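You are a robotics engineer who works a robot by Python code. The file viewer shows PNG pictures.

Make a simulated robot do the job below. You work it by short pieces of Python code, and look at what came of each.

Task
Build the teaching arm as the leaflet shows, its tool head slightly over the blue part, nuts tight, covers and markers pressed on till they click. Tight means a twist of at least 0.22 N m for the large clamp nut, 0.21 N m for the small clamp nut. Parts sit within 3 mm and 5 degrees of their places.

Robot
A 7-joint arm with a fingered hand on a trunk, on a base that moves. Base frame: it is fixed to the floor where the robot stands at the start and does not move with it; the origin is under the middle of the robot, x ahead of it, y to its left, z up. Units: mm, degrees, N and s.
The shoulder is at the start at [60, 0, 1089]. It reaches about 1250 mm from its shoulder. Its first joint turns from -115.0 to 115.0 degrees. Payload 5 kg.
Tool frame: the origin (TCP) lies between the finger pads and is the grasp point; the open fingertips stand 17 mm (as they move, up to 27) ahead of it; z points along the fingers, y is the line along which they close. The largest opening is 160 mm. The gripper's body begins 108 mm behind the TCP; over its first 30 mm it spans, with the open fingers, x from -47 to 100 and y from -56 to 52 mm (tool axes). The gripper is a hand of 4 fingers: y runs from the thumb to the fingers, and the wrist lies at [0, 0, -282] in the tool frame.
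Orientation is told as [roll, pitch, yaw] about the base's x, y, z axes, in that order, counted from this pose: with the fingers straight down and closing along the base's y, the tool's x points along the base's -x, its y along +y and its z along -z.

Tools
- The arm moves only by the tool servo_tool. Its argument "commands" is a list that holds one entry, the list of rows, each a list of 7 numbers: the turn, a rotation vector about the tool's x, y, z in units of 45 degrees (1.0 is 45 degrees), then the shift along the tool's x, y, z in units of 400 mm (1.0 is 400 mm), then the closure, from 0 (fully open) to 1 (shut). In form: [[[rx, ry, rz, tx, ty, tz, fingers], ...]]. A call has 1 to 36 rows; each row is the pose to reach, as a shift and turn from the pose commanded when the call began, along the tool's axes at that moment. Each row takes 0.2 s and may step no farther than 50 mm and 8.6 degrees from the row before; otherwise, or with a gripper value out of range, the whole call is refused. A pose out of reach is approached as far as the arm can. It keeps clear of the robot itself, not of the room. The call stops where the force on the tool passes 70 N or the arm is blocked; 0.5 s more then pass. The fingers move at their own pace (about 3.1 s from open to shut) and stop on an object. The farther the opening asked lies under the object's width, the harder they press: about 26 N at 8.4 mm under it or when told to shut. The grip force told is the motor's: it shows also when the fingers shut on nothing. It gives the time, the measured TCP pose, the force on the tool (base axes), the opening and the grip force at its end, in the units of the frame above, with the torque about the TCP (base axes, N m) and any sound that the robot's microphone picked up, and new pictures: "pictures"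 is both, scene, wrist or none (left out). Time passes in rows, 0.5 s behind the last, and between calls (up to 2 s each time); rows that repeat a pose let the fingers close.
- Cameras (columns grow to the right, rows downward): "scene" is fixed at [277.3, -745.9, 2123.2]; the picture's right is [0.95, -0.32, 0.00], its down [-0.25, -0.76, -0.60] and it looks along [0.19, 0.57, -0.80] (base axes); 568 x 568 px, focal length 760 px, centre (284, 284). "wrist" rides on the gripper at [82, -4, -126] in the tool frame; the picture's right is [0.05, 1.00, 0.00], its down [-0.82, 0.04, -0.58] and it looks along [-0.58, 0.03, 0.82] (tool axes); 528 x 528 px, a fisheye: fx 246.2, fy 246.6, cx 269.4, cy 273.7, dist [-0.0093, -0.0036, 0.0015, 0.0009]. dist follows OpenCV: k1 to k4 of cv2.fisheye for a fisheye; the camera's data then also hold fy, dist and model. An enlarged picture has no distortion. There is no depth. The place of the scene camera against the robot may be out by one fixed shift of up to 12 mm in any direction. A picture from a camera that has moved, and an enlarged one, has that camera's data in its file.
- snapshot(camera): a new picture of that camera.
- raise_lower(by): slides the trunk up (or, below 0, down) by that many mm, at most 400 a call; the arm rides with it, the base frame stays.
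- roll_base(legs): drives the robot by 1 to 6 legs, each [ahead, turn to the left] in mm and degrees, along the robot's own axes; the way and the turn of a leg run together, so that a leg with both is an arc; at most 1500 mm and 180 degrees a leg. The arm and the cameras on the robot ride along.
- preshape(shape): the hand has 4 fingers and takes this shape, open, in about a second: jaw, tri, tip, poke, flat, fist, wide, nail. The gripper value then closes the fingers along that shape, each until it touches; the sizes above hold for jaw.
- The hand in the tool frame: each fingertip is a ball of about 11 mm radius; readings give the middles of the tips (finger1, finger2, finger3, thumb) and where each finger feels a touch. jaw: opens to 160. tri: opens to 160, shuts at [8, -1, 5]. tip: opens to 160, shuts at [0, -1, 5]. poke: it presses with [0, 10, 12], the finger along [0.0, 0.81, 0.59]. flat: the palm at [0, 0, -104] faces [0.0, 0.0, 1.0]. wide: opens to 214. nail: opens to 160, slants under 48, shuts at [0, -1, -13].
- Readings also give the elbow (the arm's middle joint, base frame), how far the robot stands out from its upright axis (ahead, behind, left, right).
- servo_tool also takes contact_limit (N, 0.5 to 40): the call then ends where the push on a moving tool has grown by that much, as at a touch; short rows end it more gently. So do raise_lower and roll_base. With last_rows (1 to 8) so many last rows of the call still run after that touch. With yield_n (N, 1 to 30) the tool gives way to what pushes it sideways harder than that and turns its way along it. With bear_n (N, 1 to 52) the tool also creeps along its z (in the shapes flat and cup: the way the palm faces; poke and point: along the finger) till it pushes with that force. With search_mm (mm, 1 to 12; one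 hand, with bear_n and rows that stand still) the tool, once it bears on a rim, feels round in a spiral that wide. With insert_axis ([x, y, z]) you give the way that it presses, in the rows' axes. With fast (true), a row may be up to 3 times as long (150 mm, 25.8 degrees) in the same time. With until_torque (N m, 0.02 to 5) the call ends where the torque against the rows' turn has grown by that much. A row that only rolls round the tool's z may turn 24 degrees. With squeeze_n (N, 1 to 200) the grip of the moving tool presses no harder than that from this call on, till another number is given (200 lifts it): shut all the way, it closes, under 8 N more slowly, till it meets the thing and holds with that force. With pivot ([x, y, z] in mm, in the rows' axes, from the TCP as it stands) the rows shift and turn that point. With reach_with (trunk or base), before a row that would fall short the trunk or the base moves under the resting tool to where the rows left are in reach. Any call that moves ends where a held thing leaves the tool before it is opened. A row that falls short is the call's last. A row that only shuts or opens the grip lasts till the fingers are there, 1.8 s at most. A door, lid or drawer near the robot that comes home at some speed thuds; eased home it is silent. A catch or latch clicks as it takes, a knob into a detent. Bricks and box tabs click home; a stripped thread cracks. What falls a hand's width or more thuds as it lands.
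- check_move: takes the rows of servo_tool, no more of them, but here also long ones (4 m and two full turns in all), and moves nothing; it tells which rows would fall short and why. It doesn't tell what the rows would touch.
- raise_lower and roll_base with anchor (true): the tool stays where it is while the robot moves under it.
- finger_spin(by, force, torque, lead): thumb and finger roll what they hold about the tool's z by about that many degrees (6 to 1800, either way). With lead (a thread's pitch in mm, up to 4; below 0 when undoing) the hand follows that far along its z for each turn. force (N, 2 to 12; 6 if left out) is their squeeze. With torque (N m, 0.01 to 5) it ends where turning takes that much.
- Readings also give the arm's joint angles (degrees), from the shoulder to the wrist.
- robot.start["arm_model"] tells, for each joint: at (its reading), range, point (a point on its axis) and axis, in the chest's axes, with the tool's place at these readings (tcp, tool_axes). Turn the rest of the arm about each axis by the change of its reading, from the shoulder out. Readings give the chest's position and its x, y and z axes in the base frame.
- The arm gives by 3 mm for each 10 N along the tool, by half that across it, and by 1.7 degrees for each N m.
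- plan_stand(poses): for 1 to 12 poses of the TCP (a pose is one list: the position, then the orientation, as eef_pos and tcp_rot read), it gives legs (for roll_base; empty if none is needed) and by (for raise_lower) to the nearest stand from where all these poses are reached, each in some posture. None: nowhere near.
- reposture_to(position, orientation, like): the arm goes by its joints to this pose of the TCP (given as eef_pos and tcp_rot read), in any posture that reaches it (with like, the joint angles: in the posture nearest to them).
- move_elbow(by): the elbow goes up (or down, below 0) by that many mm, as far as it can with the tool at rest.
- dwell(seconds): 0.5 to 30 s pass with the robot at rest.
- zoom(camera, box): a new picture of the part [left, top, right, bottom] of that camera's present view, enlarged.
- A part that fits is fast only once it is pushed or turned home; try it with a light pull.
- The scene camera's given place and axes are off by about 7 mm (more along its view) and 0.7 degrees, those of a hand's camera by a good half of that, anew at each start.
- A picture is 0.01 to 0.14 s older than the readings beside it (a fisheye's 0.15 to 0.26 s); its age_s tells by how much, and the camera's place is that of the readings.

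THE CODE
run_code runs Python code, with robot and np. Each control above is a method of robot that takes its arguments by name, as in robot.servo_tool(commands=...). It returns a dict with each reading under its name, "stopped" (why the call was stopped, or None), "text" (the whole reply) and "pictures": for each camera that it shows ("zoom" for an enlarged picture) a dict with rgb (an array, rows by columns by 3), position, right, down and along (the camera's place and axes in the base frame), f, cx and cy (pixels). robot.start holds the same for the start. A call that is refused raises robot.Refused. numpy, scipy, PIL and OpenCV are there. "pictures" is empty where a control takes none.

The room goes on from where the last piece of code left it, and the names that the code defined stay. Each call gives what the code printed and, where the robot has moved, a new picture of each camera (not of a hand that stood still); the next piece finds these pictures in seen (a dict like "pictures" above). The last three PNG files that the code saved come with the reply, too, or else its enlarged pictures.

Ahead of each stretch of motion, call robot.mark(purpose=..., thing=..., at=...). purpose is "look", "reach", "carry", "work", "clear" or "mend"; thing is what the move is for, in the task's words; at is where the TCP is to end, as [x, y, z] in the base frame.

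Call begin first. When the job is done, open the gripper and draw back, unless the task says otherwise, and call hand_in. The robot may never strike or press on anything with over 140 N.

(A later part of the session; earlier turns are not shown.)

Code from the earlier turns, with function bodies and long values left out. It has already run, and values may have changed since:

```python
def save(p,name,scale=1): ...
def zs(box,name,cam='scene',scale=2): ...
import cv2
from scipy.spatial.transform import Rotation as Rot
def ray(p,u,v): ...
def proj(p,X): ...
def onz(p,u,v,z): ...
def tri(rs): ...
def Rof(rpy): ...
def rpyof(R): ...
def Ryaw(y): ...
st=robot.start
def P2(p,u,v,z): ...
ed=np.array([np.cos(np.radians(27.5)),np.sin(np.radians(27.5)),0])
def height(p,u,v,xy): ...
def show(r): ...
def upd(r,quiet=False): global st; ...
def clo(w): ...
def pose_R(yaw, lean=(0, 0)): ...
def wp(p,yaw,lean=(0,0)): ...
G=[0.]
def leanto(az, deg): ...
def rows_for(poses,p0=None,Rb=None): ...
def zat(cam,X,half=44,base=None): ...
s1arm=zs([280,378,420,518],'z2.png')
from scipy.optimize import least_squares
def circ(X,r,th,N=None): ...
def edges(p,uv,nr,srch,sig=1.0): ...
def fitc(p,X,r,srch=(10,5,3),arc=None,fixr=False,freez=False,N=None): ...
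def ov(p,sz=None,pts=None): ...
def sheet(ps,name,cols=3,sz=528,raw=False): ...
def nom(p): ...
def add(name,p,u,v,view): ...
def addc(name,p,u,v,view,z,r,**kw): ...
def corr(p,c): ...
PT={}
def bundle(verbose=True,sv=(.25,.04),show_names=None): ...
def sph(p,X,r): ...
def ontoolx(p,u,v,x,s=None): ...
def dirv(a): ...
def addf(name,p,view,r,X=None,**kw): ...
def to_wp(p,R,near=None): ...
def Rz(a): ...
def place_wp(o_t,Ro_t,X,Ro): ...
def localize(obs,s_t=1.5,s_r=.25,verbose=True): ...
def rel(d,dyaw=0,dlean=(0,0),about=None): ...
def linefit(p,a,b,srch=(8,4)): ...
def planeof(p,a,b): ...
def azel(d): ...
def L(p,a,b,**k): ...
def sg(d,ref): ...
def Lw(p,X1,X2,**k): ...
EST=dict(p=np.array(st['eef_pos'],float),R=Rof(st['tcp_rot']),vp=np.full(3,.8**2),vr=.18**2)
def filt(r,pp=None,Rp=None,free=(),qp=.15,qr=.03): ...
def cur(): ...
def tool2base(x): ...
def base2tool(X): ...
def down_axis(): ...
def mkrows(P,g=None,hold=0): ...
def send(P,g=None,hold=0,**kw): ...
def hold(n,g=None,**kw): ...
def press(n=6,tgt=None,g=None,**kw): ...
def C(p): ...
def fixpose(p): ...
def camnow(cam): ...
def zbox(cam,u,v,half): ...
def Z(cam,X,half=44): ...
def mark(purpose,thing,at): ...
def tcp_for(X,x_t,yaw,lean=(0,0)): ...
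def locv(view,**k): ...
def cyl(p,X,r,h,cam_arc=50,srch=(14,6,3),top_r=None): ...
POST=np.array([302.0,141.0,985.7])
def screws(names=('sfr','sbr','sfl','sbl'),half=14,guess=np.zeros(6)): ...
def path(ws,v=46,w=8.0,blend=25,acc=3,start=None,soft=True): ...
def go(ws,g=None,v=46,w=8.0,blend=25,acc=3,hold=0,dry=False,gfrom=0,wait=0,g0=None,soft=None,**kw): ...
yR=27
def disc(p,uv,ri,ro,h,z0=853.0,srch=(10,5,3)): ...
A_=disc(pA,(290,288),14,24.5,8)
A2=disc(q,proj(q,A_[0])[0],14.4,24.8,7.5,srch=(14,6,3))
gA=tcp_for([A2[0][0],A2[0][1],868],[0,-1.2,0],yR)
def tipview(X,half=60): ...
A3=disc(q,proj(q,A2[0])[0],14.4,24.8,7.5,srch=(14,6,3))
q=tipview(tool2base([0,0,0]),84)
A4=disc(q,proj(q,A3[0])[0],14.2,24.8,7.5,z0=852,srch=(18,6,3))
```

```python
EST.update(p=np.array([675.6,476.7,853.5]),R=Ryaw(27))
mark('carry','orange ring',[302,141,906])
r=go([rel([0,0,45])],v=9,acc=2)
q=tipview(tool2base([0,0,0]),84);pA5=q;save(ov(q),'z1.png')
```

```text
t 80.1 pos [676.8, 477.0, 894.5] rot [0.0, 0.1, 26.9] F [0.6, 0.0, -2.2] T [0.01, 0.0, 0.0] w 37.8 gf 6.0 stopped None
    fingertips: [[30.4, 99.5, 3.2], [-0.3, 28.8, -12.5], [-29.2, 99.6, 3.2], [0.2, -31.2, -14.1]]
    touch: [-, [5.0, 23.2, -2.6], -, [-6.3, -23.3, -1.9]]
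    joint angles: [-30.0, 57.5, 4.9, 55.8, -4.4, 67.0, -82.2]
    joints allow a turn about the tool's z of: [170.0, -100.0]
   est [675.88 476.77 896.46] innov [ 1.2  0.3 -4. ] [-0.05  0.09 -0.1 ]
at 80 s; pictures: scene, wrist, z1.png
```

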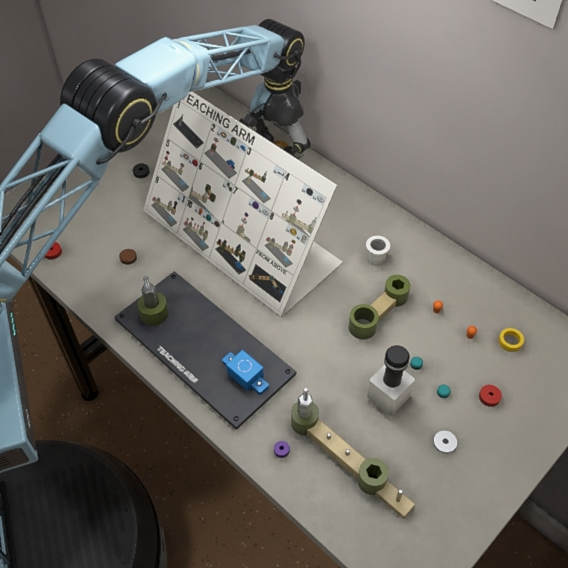

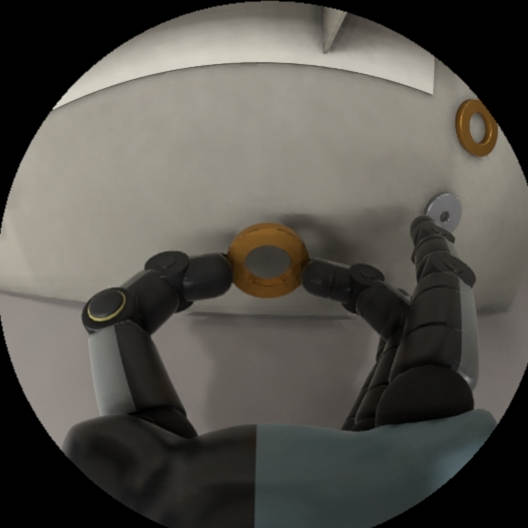

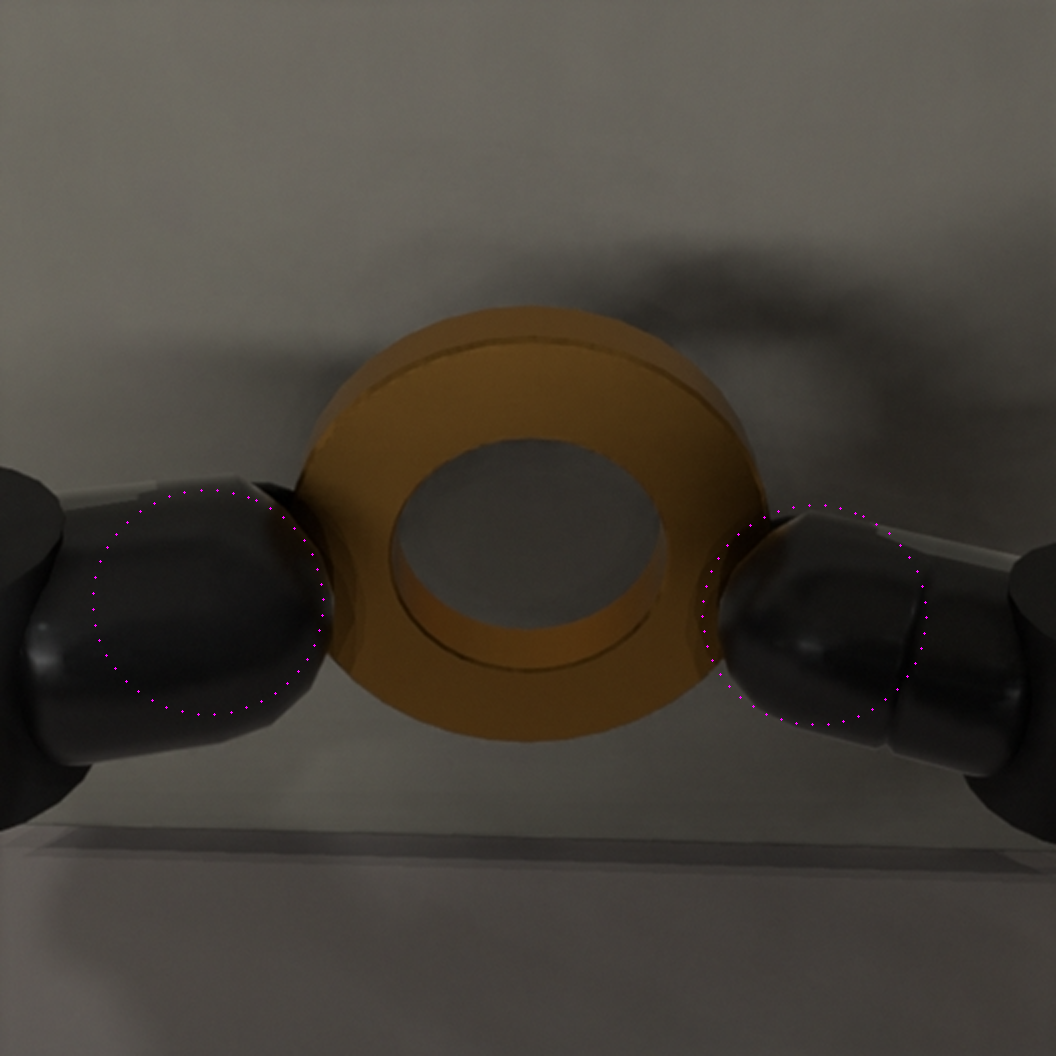

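```python
def fitm(p,X,model,tilt=(0,0),free_tilt=True,free_z=True,srch=(12,6,3,2),show=True,wz=0.):
    """model: list of (r, dz, arc) with arc in degrees from the camera's side (0 = nearest). Returns centre, tilt (deg about x,y), quality"""
    X=np.array(X,float);az=np.arctan2(*(p['position']-X)[[1,0]]);x=np.r_[X,tilt].astype(float);z0=X[2]
    M=[]
    for r,dz,arc in model:
        th=az+np.radians(np.concatenate([np.linspace(a,b,int(abs(b-a)/3)+2) for a,b in np.reshape(arc,(-1,2))]));M.append(np.c_[th,np.full(len(th),r),np.full(len(th),dz)])
    M=np.vstack(M)
    def pts(x,d=0): return x[:3]+Rot.from_rotvec([x[3],x[4],0],degrees=True).apply(np.c_[M[:,1]*np.cos(M[:,0]+d),M[:,1]*np.sin(M[:,0]+d),M[:,2]])
    fr=[0,1]+([2] if free_z else [])+([3,4] if free_tilt else [])
    for sr in srch:
        uv=proj(p,pts(x));t=proj(p,pts(x,.01))-uv;t/=np.linalg.norm(t,axis=1)[:,None];nr=np.stack([t[:,1],-t[:,0]],1)
        E,g,ok=edges(p,uv,nr,sr);ok&=g>0.12*np.percentile(g,75)
        def res(q):
            y=x.copy();y[fr]=q;return np.r_[((proj(p,pts(y))-E)*nr).sum(1)[ok],(y[2]-z0)*(wz+(.5 if sr>6 else 0)),(y[3:]-tilt)*(.5 if sr>6 else .02)]
        o=least_squares(res,x[fr],loss='cauchy',f_scale=max(.4,sr/5));x[fr]=o.x
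    e=np.abs(res(x[fr])[:-3]);qual=float((e<1).sum()/len(M))
    p.setdefault('_ov',[]).append((np.repeat(proj(p,pts(x)),2,0)[::2],None))
    if show:
        with np.printoptions(precision=2): print('  fit',x[:3],'tilt',x[3:],'q',round(qual,2),'tool',base2tool(x[:3]))
    return x[:3],x[3:],qual
RING=[(14.15,0,(-70,70)),(14.15,-7.3,(115,245)),(24.75,-.3,(125,235)),(24.75,-7.2,(-60,60))]
q=pA5;q['_ov']=[];Xr,tl,_=fitm(q,tool2base([0,0,-5]),RING);save(ov(q),'z1.png')
ring_t=base2tool(Xr)
e=tcp_for([POST[0],POST[1],975],ring_t,27);c0=cur()
ws=[c0*[1,1,0,1,1,1]+[0,0,1145,0,0,0],wp([470,330,1145],27),e+[0,0,70,0,0,0],e]
P=go(ws,dry=True);print(np.c_[P[:,:4],P[:,:3]@ed][::2])
```

```text
fit [674.43 476.24 903.26] tilt [-0.77 -0.61] q 1.0 tool [ 1.54  0.18 -6.8 ]
23 every row is in reach
[[ 675.9  476.8  911.5   27.   819.7]
 [ 675.9  476.8  986.5   27.   819.7]
 [ 675.9  476.8 1076.6   27.   819.6]
 [ 645.4  455.  1144.2   27.   782.6]
 [ 572.1  402.8 1145.    27.   693.4]
 [ 498.8  350.3 1144.6   27.   604.2]
 [ 435.7  291.1 1122.9   27.   520.9]
 [ 380.8  229.  1087.8   27.   443.5]
 [ 326.1  167.1 1051.9   27.   366.4]
 [ 303.6  141.7  991.4   27.   334.8]
 [ 303.5  141.5  969.9   27.   334.5]
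 [ 303.5  141.5  968.2   27.   334.5]]
at 80 s; pictures: scene, wrist, z1.png
```

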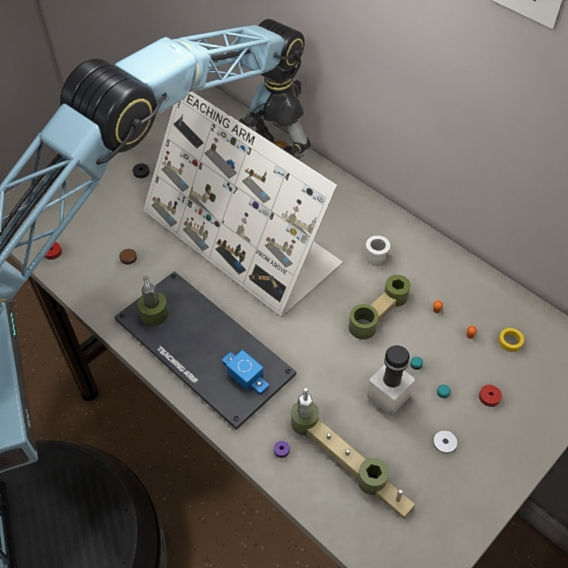

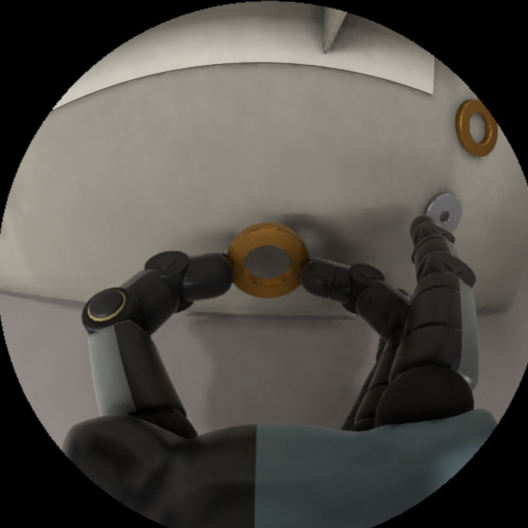

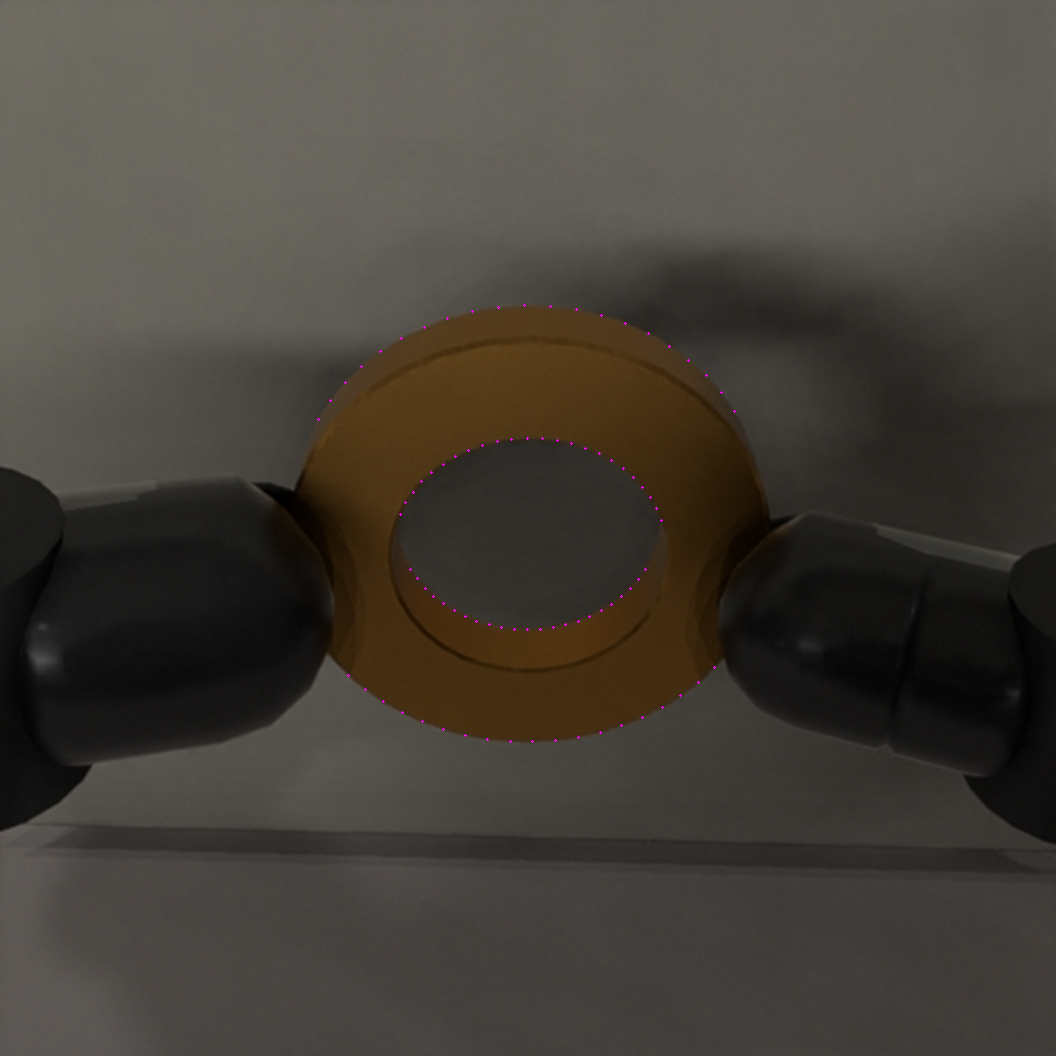

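```python
ws=[c0*[1,1,0,1,1,1]+[0,0,1145,0,0,0],wp([470,330,1145],27),e+[0,0,95,0,0,0],e]
r=go(ws,blend=20)
q=Z('wrist',tool2base([0,0,10]),66);Xr,tl,_=fitm(q,tool2base(ring_t),RING,srch=(6,3,2))
p2=Z('scene',[302,141,970],26)
sheet([q,p2],'z1.png',cols=2,sz=800)
```

```text
t 85.2 pos [304.4, 140.9, 967.3] rot [0.1, -0.1, 27.1] F [-0.4, 0.0, -1.0] T [0.0, 0.01, -0.03] w 37.1 gf 5.9 stopped None
    fingertips: [[30.4, 99.5, 3.2], [-0.3, 28.8, -12.5], [-29.2, 99.6, 3.2], [0.2, -31.2, -14.1]]
    touch: [-, [4.1, 23.0, -2.3], -, [-4.8, -24.2, -2.0]]
    joint angles: [-16.2, 3.9, 4.4, 137.5, -0.3, 38.5, -95.9]
    joints allow a turn about the tool's z of: [270.0, -70.0]
   est [304.01 141.16 967.63] innov [ 0.95 -0.63 -0.9 ] [ 0.13 -0.04  0.1 ]
  fit [302.83 140.7  974.53] tilt [-0.38 -0.81] q 0.89 tool [ 1.26  0.13 -6.9 ]
at 85 s; pictures: scene, wrist, z1.png
```

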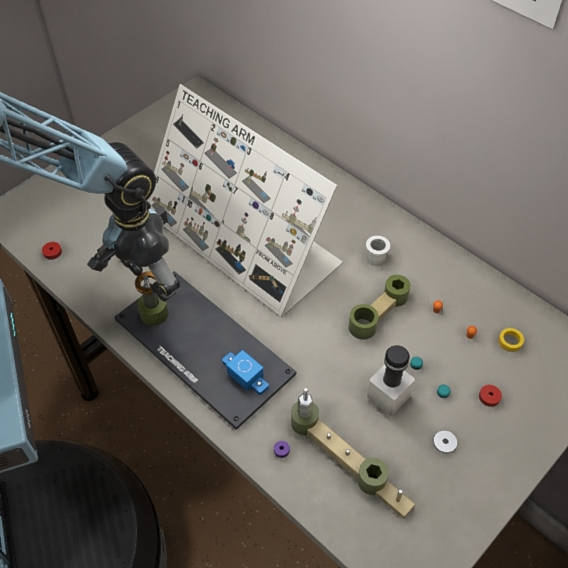

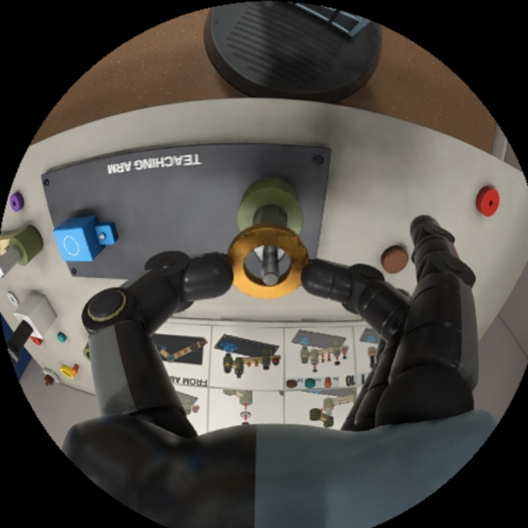

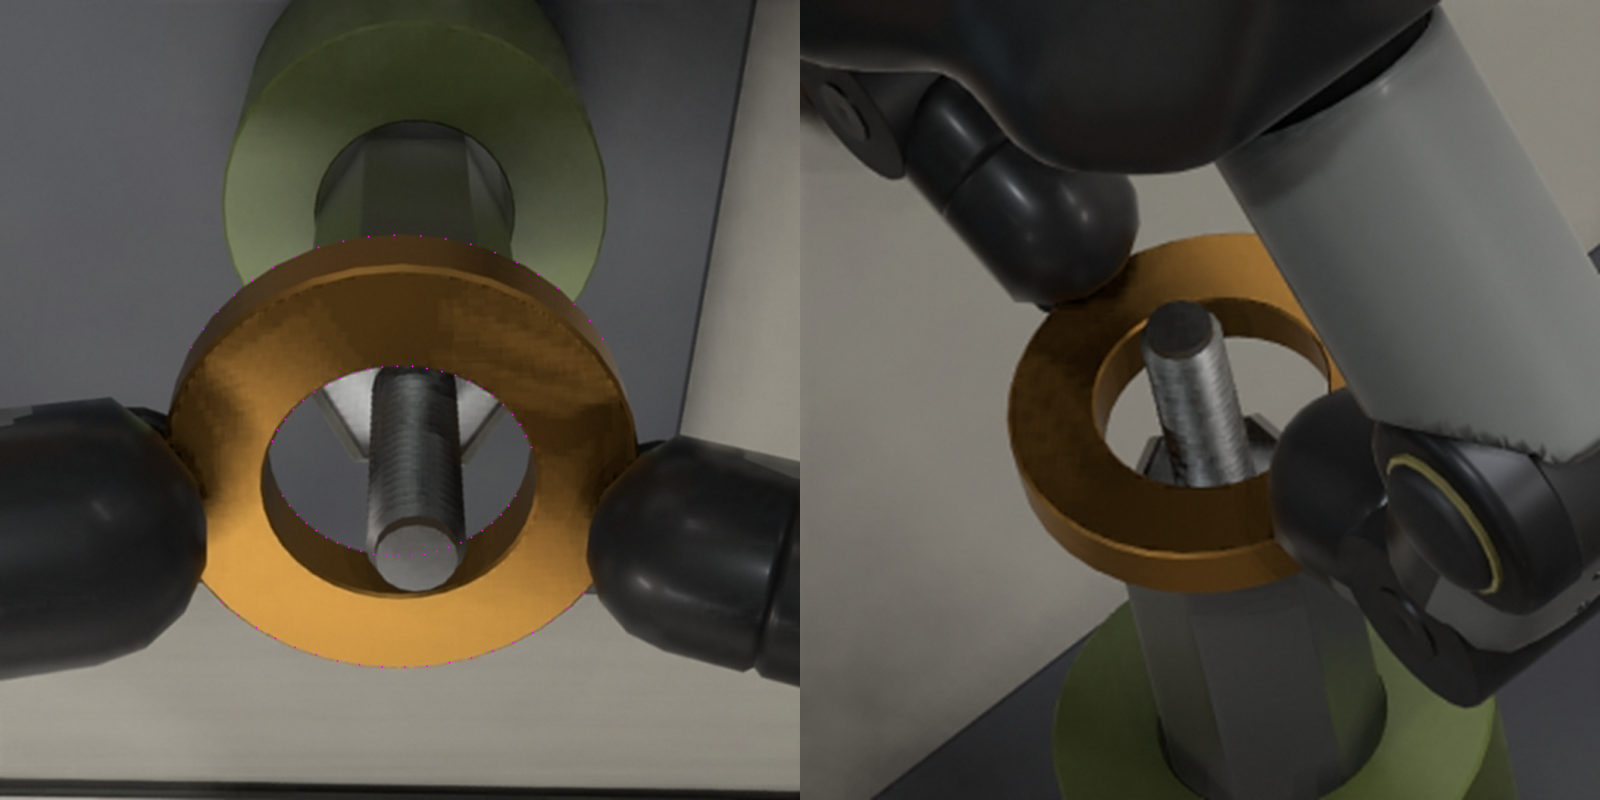

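```python
Xs=onz(q,417*.66,557*.66,985.7)
Xp,_,_=fitm(q,Xs,[(4.05,0,(0,357)),(27.8,-82.4,(-110,-60,60,110)),(14.3,-82.2,(-80,80))],free_tilt=False,srch=(8,4,2))
print('wrist offset',Xp[:2]-Xr[:2])
Xr2,_,_=fitm(p2,Xr,[(14.15,0,(-70,40)),(24.75,-.3,(-170,-100)),(24.75,-7.2,(-80,10))],free_tilt=False,free_z=False,srch=(20,8,3,2))
Xp2=fitc(p2,POST,4.05,srch=(8,4,2));print(Xp2,'scene offset',Xp2[0][:2]-Xr2[:2])
sheet([q,p2],'z1.png',cols=2,sz=800)
```

```text
fit [301.71 141.92 987.38] tilt [0. 0.] q 0.93 tool [  1.69   1.73 -19.75]
wrist offset [-1.1  1.2]
  fit [303.93 138.65 974.53] tilt [0. 0.] q 0.84 tool [ 1.21 -2.2  -6.9 ]
(array([302. , 140.7, 985.7]), np.float64(4.441972309775772), np.float64(0.8833333333333334)) scene offset [-1.9  2. ]
at 85 s; pictures: z1.png
```

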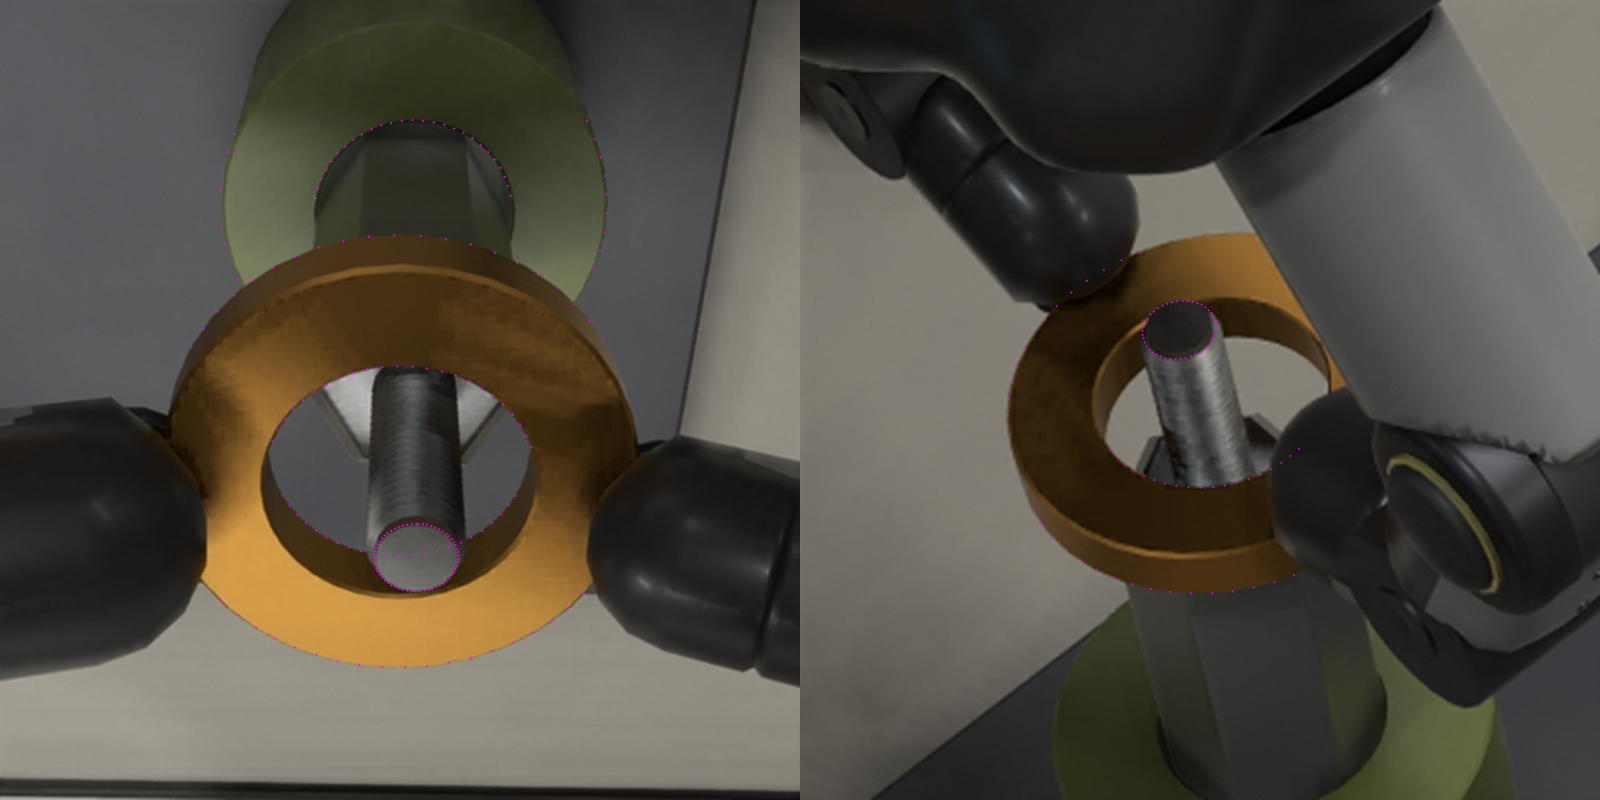

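```python
mark('work','orange ring',[302,142,905])
r=go([rel([-1.5,1.2,-5]),rel([-1.5,1.2,-66])],v=5,acc=2,blend=0,contact_limit=3)
q=Z('wrist',tool2base([0,0,10]),66);p2=Z('scene',[302,141,EST['p'][2]],26)
sheet([q,p2],'z1.png',cols=2,sz=700)
```

```text
t 86.7 pos [300.7, 141.3, 953.8] rot [0.1, -0.2, 27.1] F [0.5, 0.7, -2.1] T [-0.01, 0.01, 0.03] w 37.5 gf 6.1 stopped stopped in row 5: the force on the tool changed by as much as was asked; the commanded pose now lies on the row's line, as far along as the tool got
    fingertips: [[30.4, 99.5, 3.2], [-0.3, 28.8, -12.5], [-29.2, 99.6, 3.2], [0.3, -30.8, -14.0]]
    touch: [-, [0.9, 22.6, -2.3], -, [-0.9, -22.8, -1.7]]
    joint angles: [-16.1, 5.2, 4.5, 138.4, -0.5, 36.3, -95.7]
    joints allow a turn about the tool's z of: [270.0, -80.0]
    stopped in row 5: the force on the tool changed by as much as was asked; the commanded pose now lies on the row's line, as far along as the tool got
   est [301.81 141.95 953.8 ] innov [-1.81 -1.06 -0.  ] [ 0.13 -0.12  0.07]
at 87 s; pictures: scene, wrist, z1.png
```

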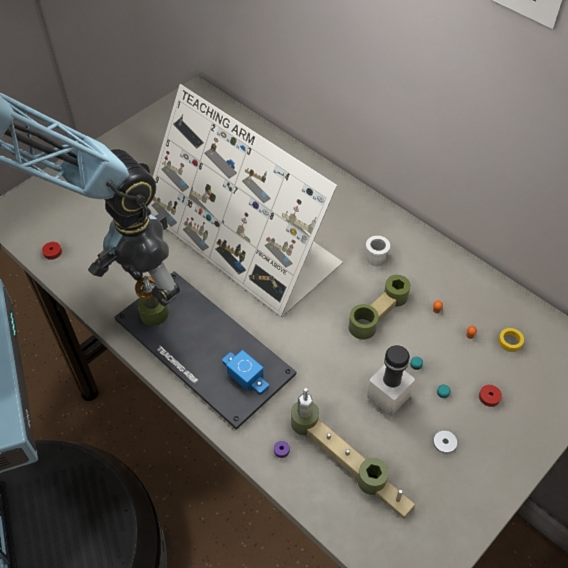

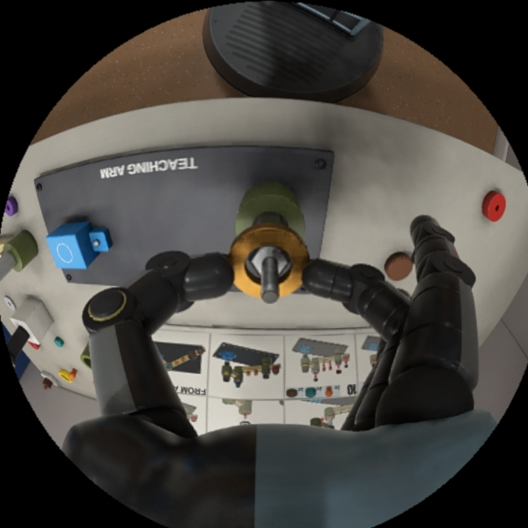

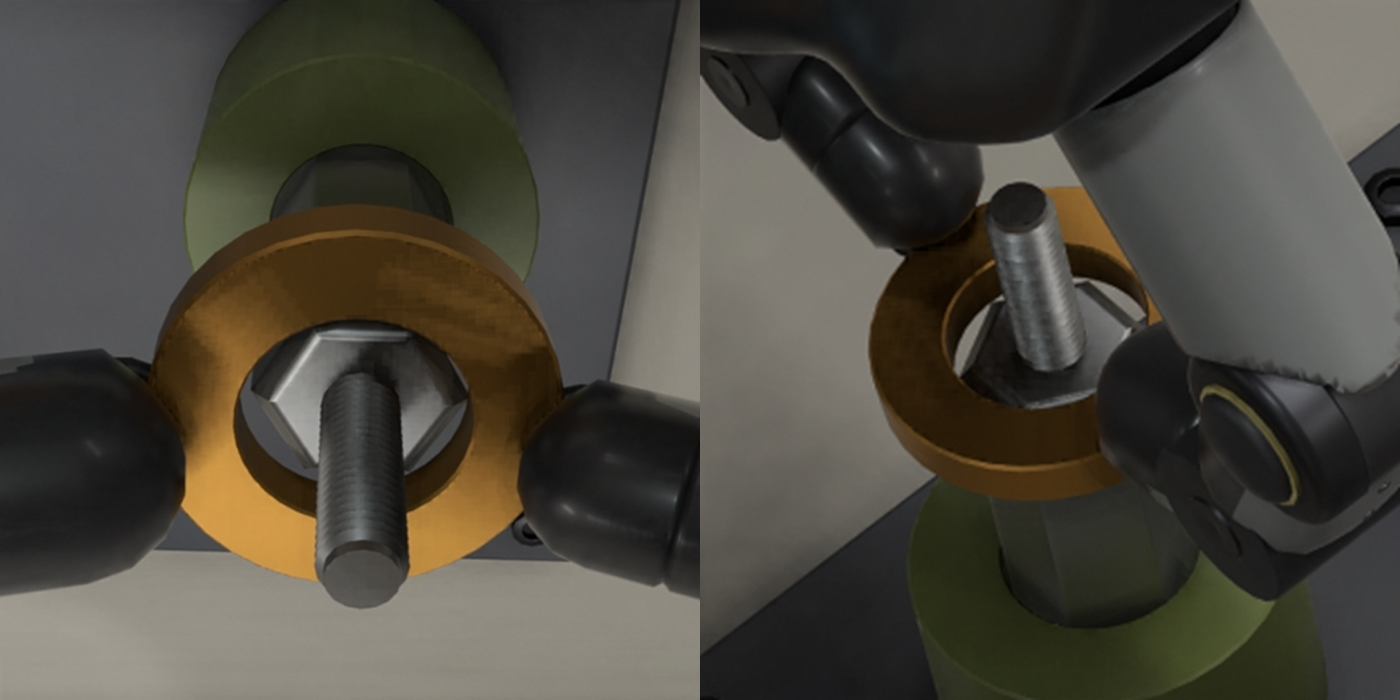

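```python
q=Z('wrist',tool2base([0,0,8]),64)
RING2=[(14.15,0,(-70,70)),(14.15,-7.3,(115,150,210,245)),(24.75,-.3,(125,160,200,235)),(24.75,-7.2,(-60,60))]
Xr,tl,_=fitm(q,tool2base(ring_t),RING2,srch=(6,3,2))
Xp,_,_=fitm(q,[302,141.5,987],[(4.05,0,(0,357)),(27.8,-82.4,(-100,-60,60,100)),(14.3,-82.2,(-60,60))],free_tilt=False,srch=(12,6,3,2))
Xb=Xr+Rot.from_rotvec([*tl,0],degrees=True).apply([0,0,-7.5])
print('wrist offset',np.round(Xp[:2]-Xb[:2],2).tolist(),'bottom z',Xb[2]-(Xp[2]-985.7))
p2=Z('scene',[302,141,965],22)
Xr2,_,_=fitm(p2,Xr-[0,0,Xp[2]-985.7],[(14.15,0,(-70,30)),(24.75,-.3,(-150,-100)),(24.75,-7.2,(-80,10))],tilt=tl,free_tilt=False,free_z=False,srch=(20,8,3,2))
print('scene offset',np.round(np.array([302.1,141.1])-Xr2[:2],2).tolist())
sheet([q,p2],'z1.png',cols=2,sz=800)
```

```text
fit [300.28 142.01 960.52] tilt [-0.53 -1.4 ] q 0.96 tool [ 1.33  0.76 -6.72]
  fit [300.43 143.03 987.55] tilt [0. 0.] q 0.83 tool [  0.7    1.63 -33.75]
wrist offset [-0.04, 1.09] bottom z 951.1777234868606
  fit [301.7  140.28 958.68] tilt [-0.53 -1.4 ] q 0.92 tool [ 0.85 -1.43 -4.88]
scene offset [0.4, 0.82]
at 87 s; pictures: z1.png
```

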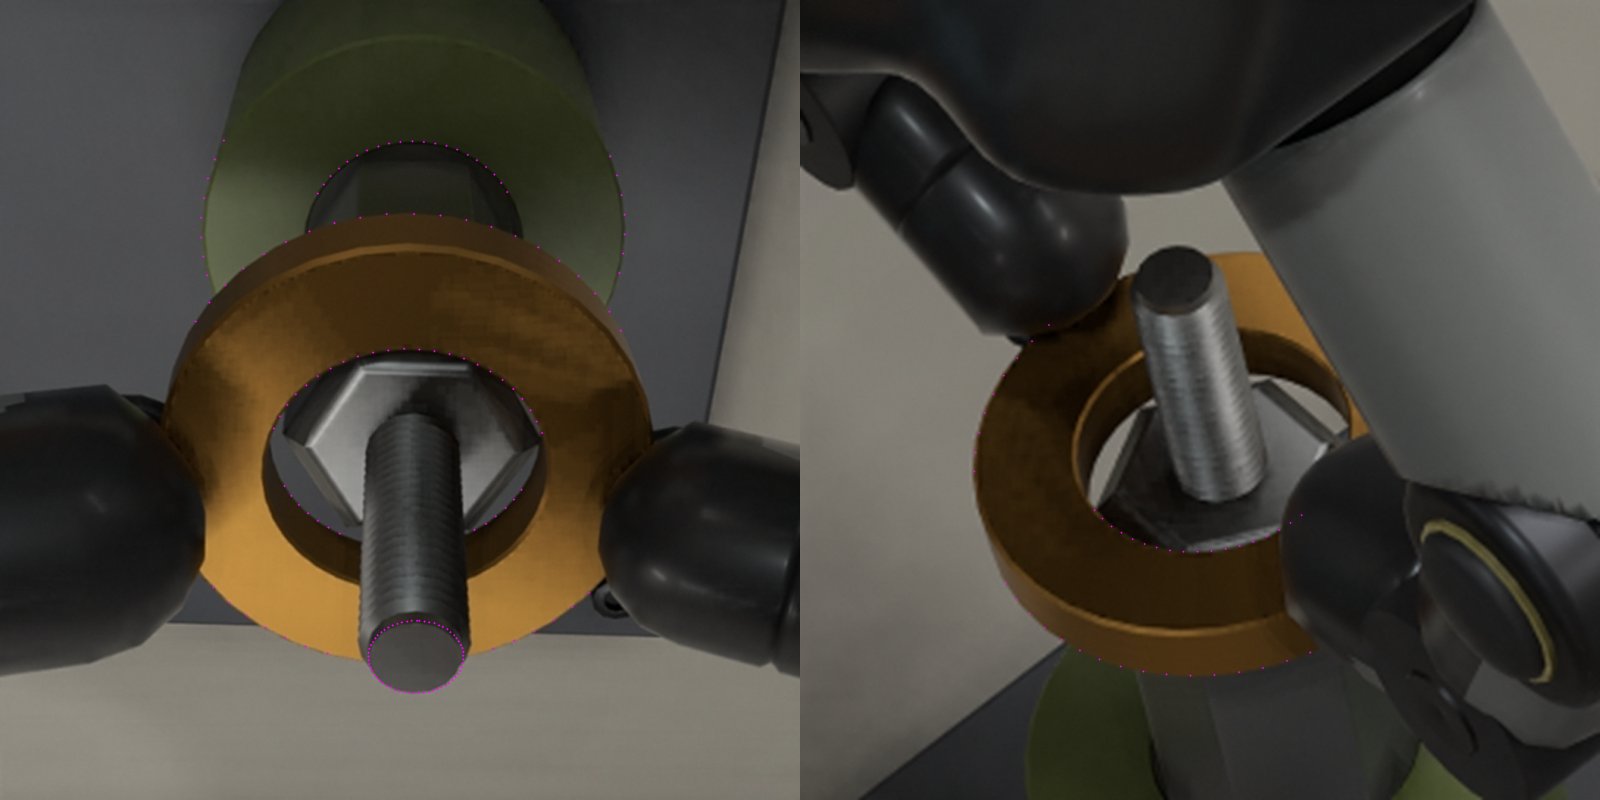

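```python
def shift_down(d,depth,step=5,lim=3,up=0.3,first=(1,2.5),**kw):
    a=rel([d[0],d[1],up],*d[2:3]);zs_=list(first);
    while zs_[-1]<depth: zs_.append(min(depth,zs_[-1]+step))
    return send([a,a]+[a-[0,0,up+z,0,0,0] for z in zs_],contact_limit=lim,**kw)
r=shift_down([.1,.95],54,lim=3.5)
q=Z('wrist',tool2base([0,0,10]),66);p2=Z('scene',[302,141,EST['p'][2]],26)
sheet([q,p2],'z1.png',cols=2,sz=700)
```

```text
t 90.2 pos [301.5, 143.2, 906.4] rot [0.1, -0.2, 27.1] F [0.2, -0.1, -0.2] T [0.02, 0.02, 0.03] w 37.8 gf 5.6 stopped stopped in row 15: the force on the tool changed by as much as was asked; the commanded pose now lies on the row's line, as far along as the tool got
    fingertips: [[30.4, 99.5, 3.2], [-0.3, 28.8, -12.5], [-29.2, 99.6, 3.2], [0.3, -31.5, -13.4]]
    touch: [-, [-0.3, 23.0, -1.8], -, [-0.6, -23.9, -2.2]]
    joint angles: [-16.3, 10.9, 4.7, 140.2, -1.5, 28.9, -94.5]
    joints allow a turn about the tool's z of: [160.0, -120.0]
    stopped in row 15: the force on the tool changed by as much as was asked; the commanded pose now lies on the row's line, as far along as the tool got
   est [301.79 142.99 906.4 ] innov [-0.41  0.3  -0.  ] [ 0.1  -0.09  0.05]
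at 90 s; pictures: scene, wrist, z1.png
```

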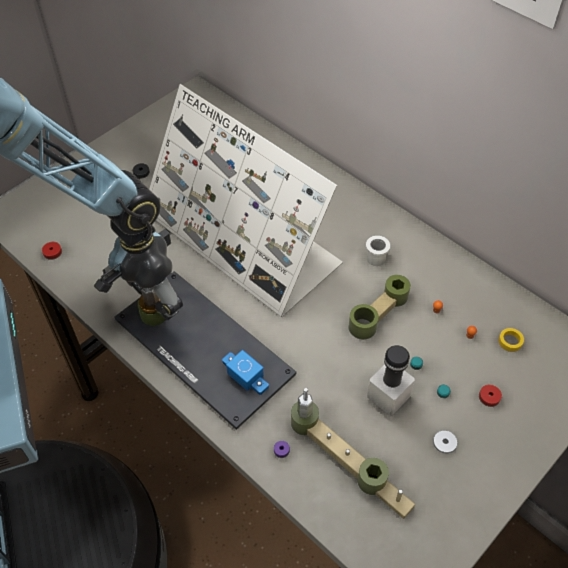

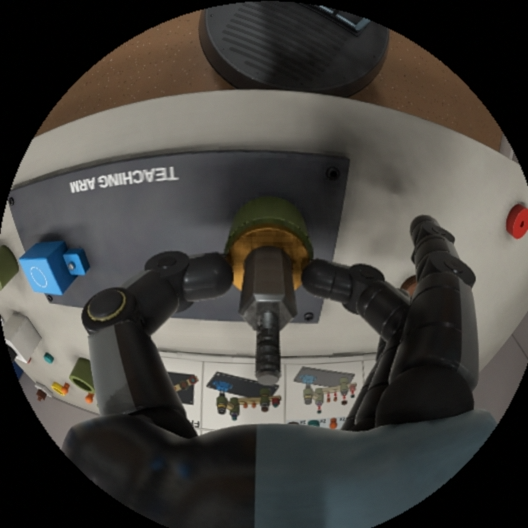

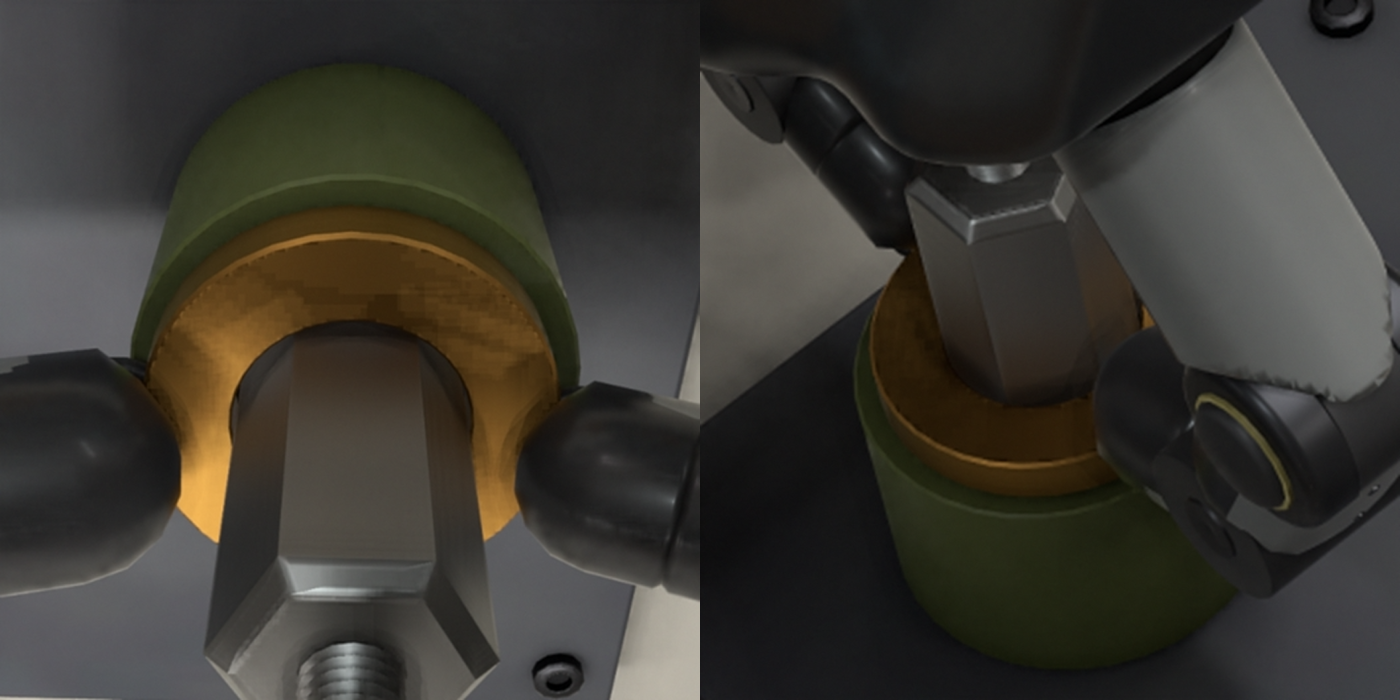

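```python
mark('clear','orange ring',[302,143,1025])
r=go([rel([0,0,120])],g=clo(47),wait=2)
# leaflet top view -> plate frame
src=np.float32([[393,391],[757,662],[687,831],[327,561]]);dst=np.float32([PT[n][:2] for n in('sbl','sbr','sfr','sfl')])
H=cv2.getPerspectiveTransform(src,dst)
pts=cv2.perspectiveTransform(np.float32([[[332,529],[398,533],[467,541],[520,545],[590,550],[666,692]]]),H)[0];print(pts)
print('upper',azel(np.r_[pts[4]-pts[1],0]),np.linalg.norm(pts[4]-pts[1]),'fore',azel(np.r_[pts[5]-pts[4],0]),np.linalg.norm(pts[5]-pts[4]))
sA=Z('scene',[572,-305,890],26);sE=Z('scene',[505,-174,920],36);sF=Z('scene',[735,10,880],44)
sheet([sA,sE,sF],'z1.png',sz=568,raw=True)
```

```text
t 93.3 pos [303.2, 141.8, 1026.7] rot [0.1, -0.2, 27.1] F [0.5, 0.4, 0.1] T [-0.02, -0.01, 0.0] w 48.4 gf 0.1 stopped None
    fingertips: [[29.3, 124.5, -14.4], [0.2, 33.6, -12.5], [-29.8, 123.6, -15.3], [-0.1, -36.1, -14.0]]
    joint angles: [-15.1, -1.7, 5.3, 134.3, 0.4, 47.4, -96.5]
    joints allow a turn about the tool's z of: [270.0, -70.0]
   est [ 302.2   142.64 1026.56] innov [ 1.41 -1.19  0.3 ] [ 0.07 -0.07  0.04]
[[257.3 171.8]
 [304.  142.6]
 [351.  110.2]
 [387.8  86.6]
 [436.3  55.8]
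 [431.8 -49.7]]
upper (-33.3, 0.0) 158.21028 fore (-92.42, 0.0) 105.53831
at 93 s; pictures: scene, wrist, z1.png
```

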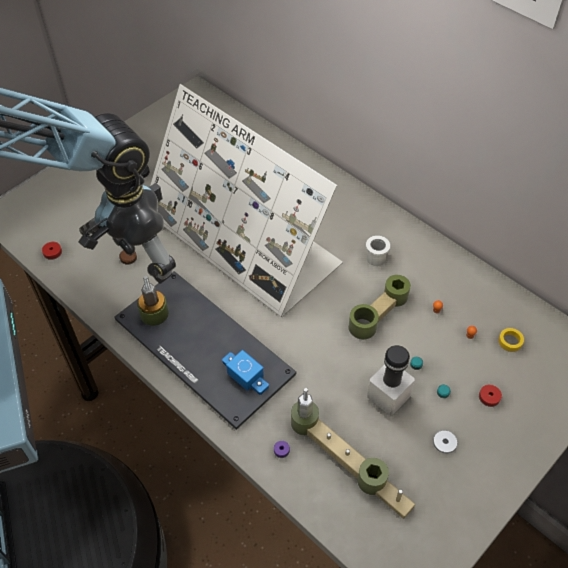

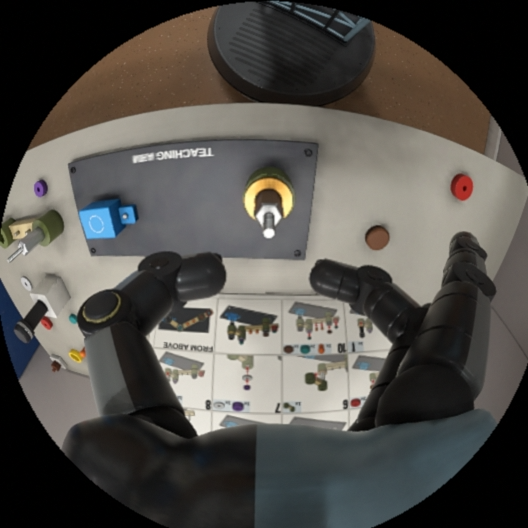

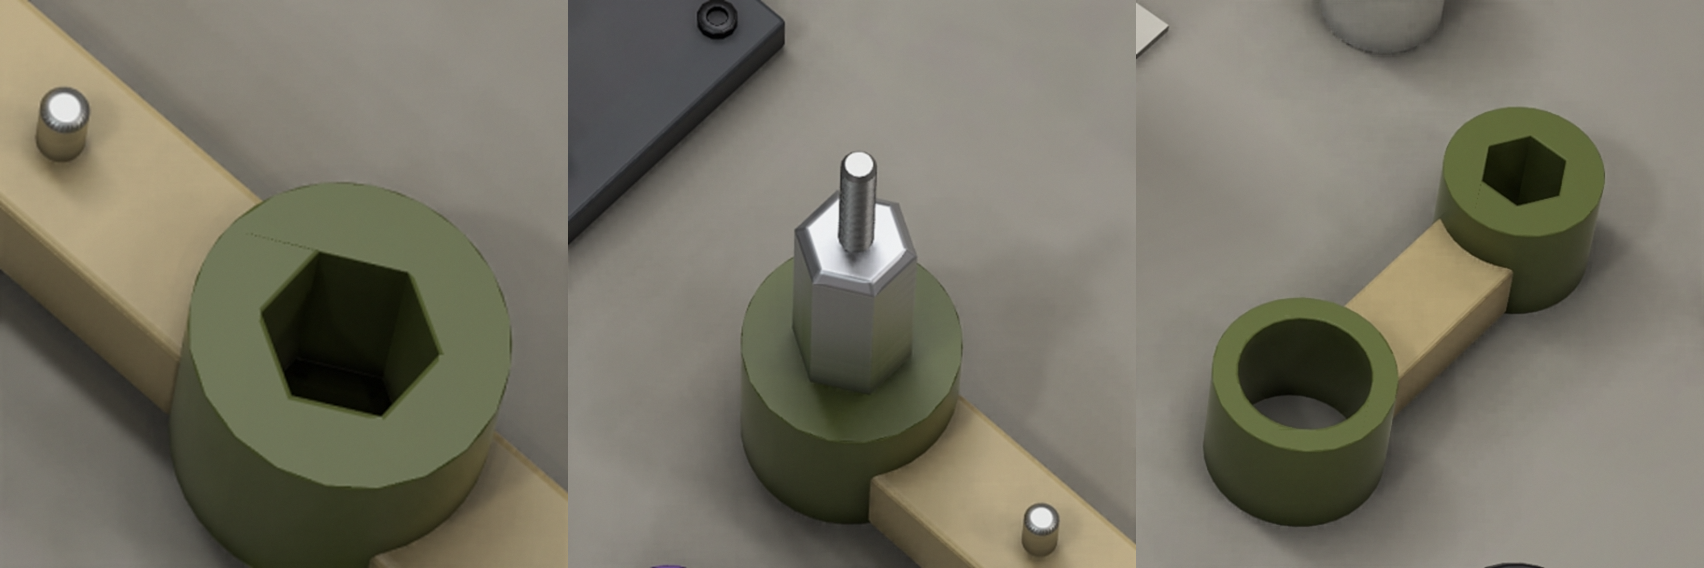

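```python
zt=852.5
la=PT['stud2']-PT['cwpin'];la[2]=0;la/=np.linalg.norm(la);print('link dir',azel(la),[round(float((PT[n]-PT['cwpin'])@np.cross([0,0,1],la)),2) for n in('mp1','mp2')])
hx=[(260,317),(319,250),(411,271),(443,354),(383,418),(290,397)]
for z in (890,894,898):
    P6=np.array([onz(sA,u,v,z) for u,v in hx]);c=P6.mean(0);print(z,c,'off line',round(float((c-PT['cwpin'])@np.cross([0,0,1],la)),2),'to elbow',round(float((PT['stud2']-c)@la),1))
print([azel(P6[i]-P6[i+3])[0] for i in range(3)],[np.linalg.norm(P6[i]-P6[i+3]).round(1) for i in range(3)])
T=fitc(sA,c,26.5,srch=(12,5,3));print('hub top',T)
q=C(s1arm);q['_ov']=[];Bh=fitc(q,[c[0],c[1],zt],T[1],arc=(200,265),fixr=True,srch=(14,6,3));print('hub bottom',Bh)
Be=fitc(sE,[505.5,-174.2,zt],26.5,arc=(180,260),fixr=True,srch=(14,6,3));print('elbow bottom',Be)
for z in (886,890): print(fitc(sE,[505.5,-174.2,z],26.5,arc=(170,370),srch=(20,6,3)))
nrm=np.cross([0,0,1],la)
def onplane(p,u,v,X0,N):
    o,d=ray(p,u,v);return o+d*((np.array(X0)-o)@N)/(d@N)
for w in (13,14,15):
    print(w,'near top',onplane(q,400/2,578/2,PT['mp1']+w*nrm,nrm)[2].round(1),'near bottom',onplane(q,400/2,623/2,PT['mp1']+w*nrm,nrm)[2].round(1),'far top',onplane(q,500/2,492/2,PT['mp1']-w*nrm,nrm)[2].round(1))
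print('pin foot',height(q,549,616,PT['mp1']),'cw foot',height(q,957,992,PT['cwpin']),'stud foot',height(q,206,172,PT['stud2']))
print('tail',P2(q,1097,1025,873),P2(q,1012,1122,873))
```

```text
link dir (116.84, 0.0) [-0.18, 0.05]
890 [ 578.9 -315.2  890. ] off line -1.9 to elbow 158.9
894 [ 577.9 -316.6  894. ] off line -0.35 to elbow 159.8
898 [ 576.9 -318.1  898. ] off line 1.2 to elbow 160.6
[148.76, 87.24, 26.54] [np.float64(28.4), np.float64(28.4), np.float64(28.6)]
hub top (array([ 576.9, -317.9,  898. ]), np.float64(24.808525526452442), np.float64(0.9166666666666666))
hub bottom (array([ 577.8, -316.6,  852.5]), np.float64(24.808525526452442), np.float64(0.9565217391304348))
elbow bottom (array([ 506.8, -173.3,  852.5]), 26.5, np.float64(0.9642857142857143))
(array([ 505.6, -179.7,  886. ]), np.float64(22.849817966835037), np.float64(0.3529411764705882))
(array([ 506.3, -172.2,  890. ]), np.float64(24.949153332401412), np.float64(0.8970588235294118))
13 near top 868.4 near bottom 847.1 far top 879.0
14 near top 871.1 near bottom 849.9 far top 876.4
15 near top 873.8 near bottom 852.6 far top 873.9
pin foot [ 551.8 -265.   875.3] cw foot [ 602.9 -366.7  866.2] stud foot [ 505.2 -174.1  942.6]
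tail [ 625.5 -384.6  873. ] [ 600.5 -397.5  873. ]
at 93 s; pictures: none, as the robot has not moved
```

```python
HUB=np.array([577.7,-317.0,895]);gL=HUB+80*la;gL[2]=871.5;yL=116.84-360
mark('reach','long link',gL)
upd(robot.preshape(shape='jaw'),quiet=True);G[0]=0
ws=[wp([400,-30,1050],-95),wp([gL[0]-15,gL[1]+20,1050],-225),wp([gL[0],gL[1],1000],yL),wp([gL[0],gL[1],915],yL)]
P=go(ws,dry=True,w=8.4,acc=2);print(len(P));print(P[::3,:4])
```

```text
39 would fall short: row 34, 35, 36 (row 34: the arm would meet the robot's body; short by 5.0 mm and 41.0 degrees; another posture of the arm reaches the last pose; with reach_with the robot looks for a place from which the rows are in reach)
39
[[ 305.5  136.9 1027.3   23. ]
 [ 325.1  102.2 1032.1   -1.5]
 [ 344.8   67.5 1036.8  -26.1]
 [ 364.4   32.8 1041.5  -50.6]
 [ 384.    -1.8 1046.2  -75.1]
 [ 404.5  -37.  1049.9  -99.6]
 [ 428.4  -73.8 1050.  -124.1]
 [ 452.2 -110.7 1050.  -148.6]
 [ 476.1 -147.6 1050.  -173.2]
 [ 500.  -184.5 1050.  -197.7]
 [ 523.7 -221.1 1047.9 -222.2]
 [ 541.4 -245.4  967.2 -242.9]
 [ 541.6 -245.6  916.7 -243.2]]
at 94 s; pictures: scene, wrist
```

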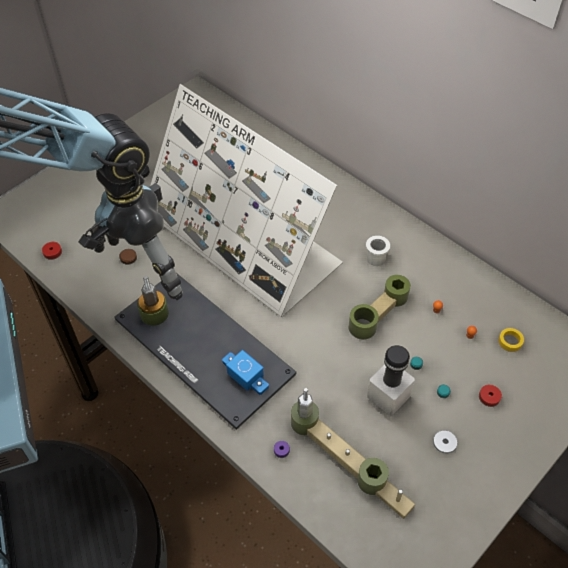

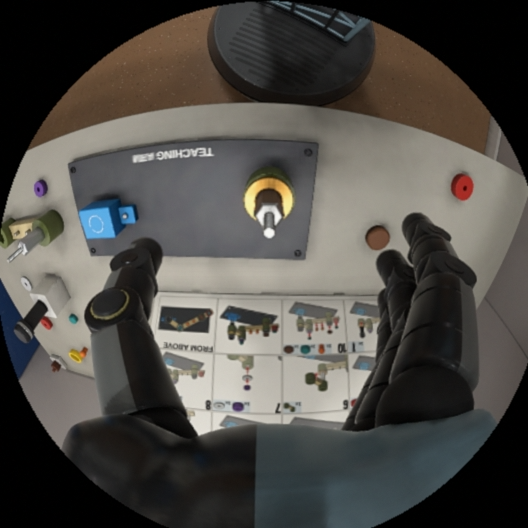

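```python
def chk(P):
    rows,_=mkrows(np.array(P));print(len(rows),robot.check_move(commands=[rows])['text'].split('\n')[0])
chk(P[::2]);chk(P[:33]);chk(P[3:]);chk(ws)
rows,_=mkrows(P);print(np.round(np.array(rows)[28:37],3).tolist())
```

```text
20 would fall short: row 18, 19, 20 (row 18: the arm would meet the robot's body; short by 8.0 mm and 39.0 degrees; another posture of the arm reaches the last pose; with reach_with the robot looks for a place from which the rows are in reach)
33 every row is in reach
36 would fall short: row 31, 32, 33, 34, 35, 36 (row 31: the arm would meet the robot's body; short by 5.0 mm and 41.0 degrees; another posture of the arm reaches the last pose; with reach_with the robot looks for a place from which the rows are in reach)
4 would fall short: row 3, 4 (row 3: the arm would meet the robot's body; short by 7.0 mm and 42.0 degrees; another posture of the arm reaches the last pose; with reach_with the robot looks for a place from which the rows are in reach)
[[0.004, -0.006, 5.176, -0.072, -0.99, -0.06, 0.0], [0.004, -0.007, 5.358, -0.076, -1.026, -0.06, 0.0], [0.004, -0.008, 5.539, -0.079, -1.062, -0.055, 0.0], [0.004, -0.009, 5.721, -0.084, -1.093, -0.021, 0.0], [0.003, -0.01, 5.902, -0.088, -1.121, 0.04, 0.0], [-0.001, 0.003, -2.0, -0.091, -1.136, 0.147, 0.0], [-0.001, 0.003, -1.995, -0.091, -1.137, 0.22, 0.0], [-0.001, 0.003, -1.995, -0.091, -1.137, 0.259, 0.0], [-0.001, 0.003, -1.995, -0.091, -1.137, 0.274, 0.0]]
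at 94 s; pictures: scene, wrist
```

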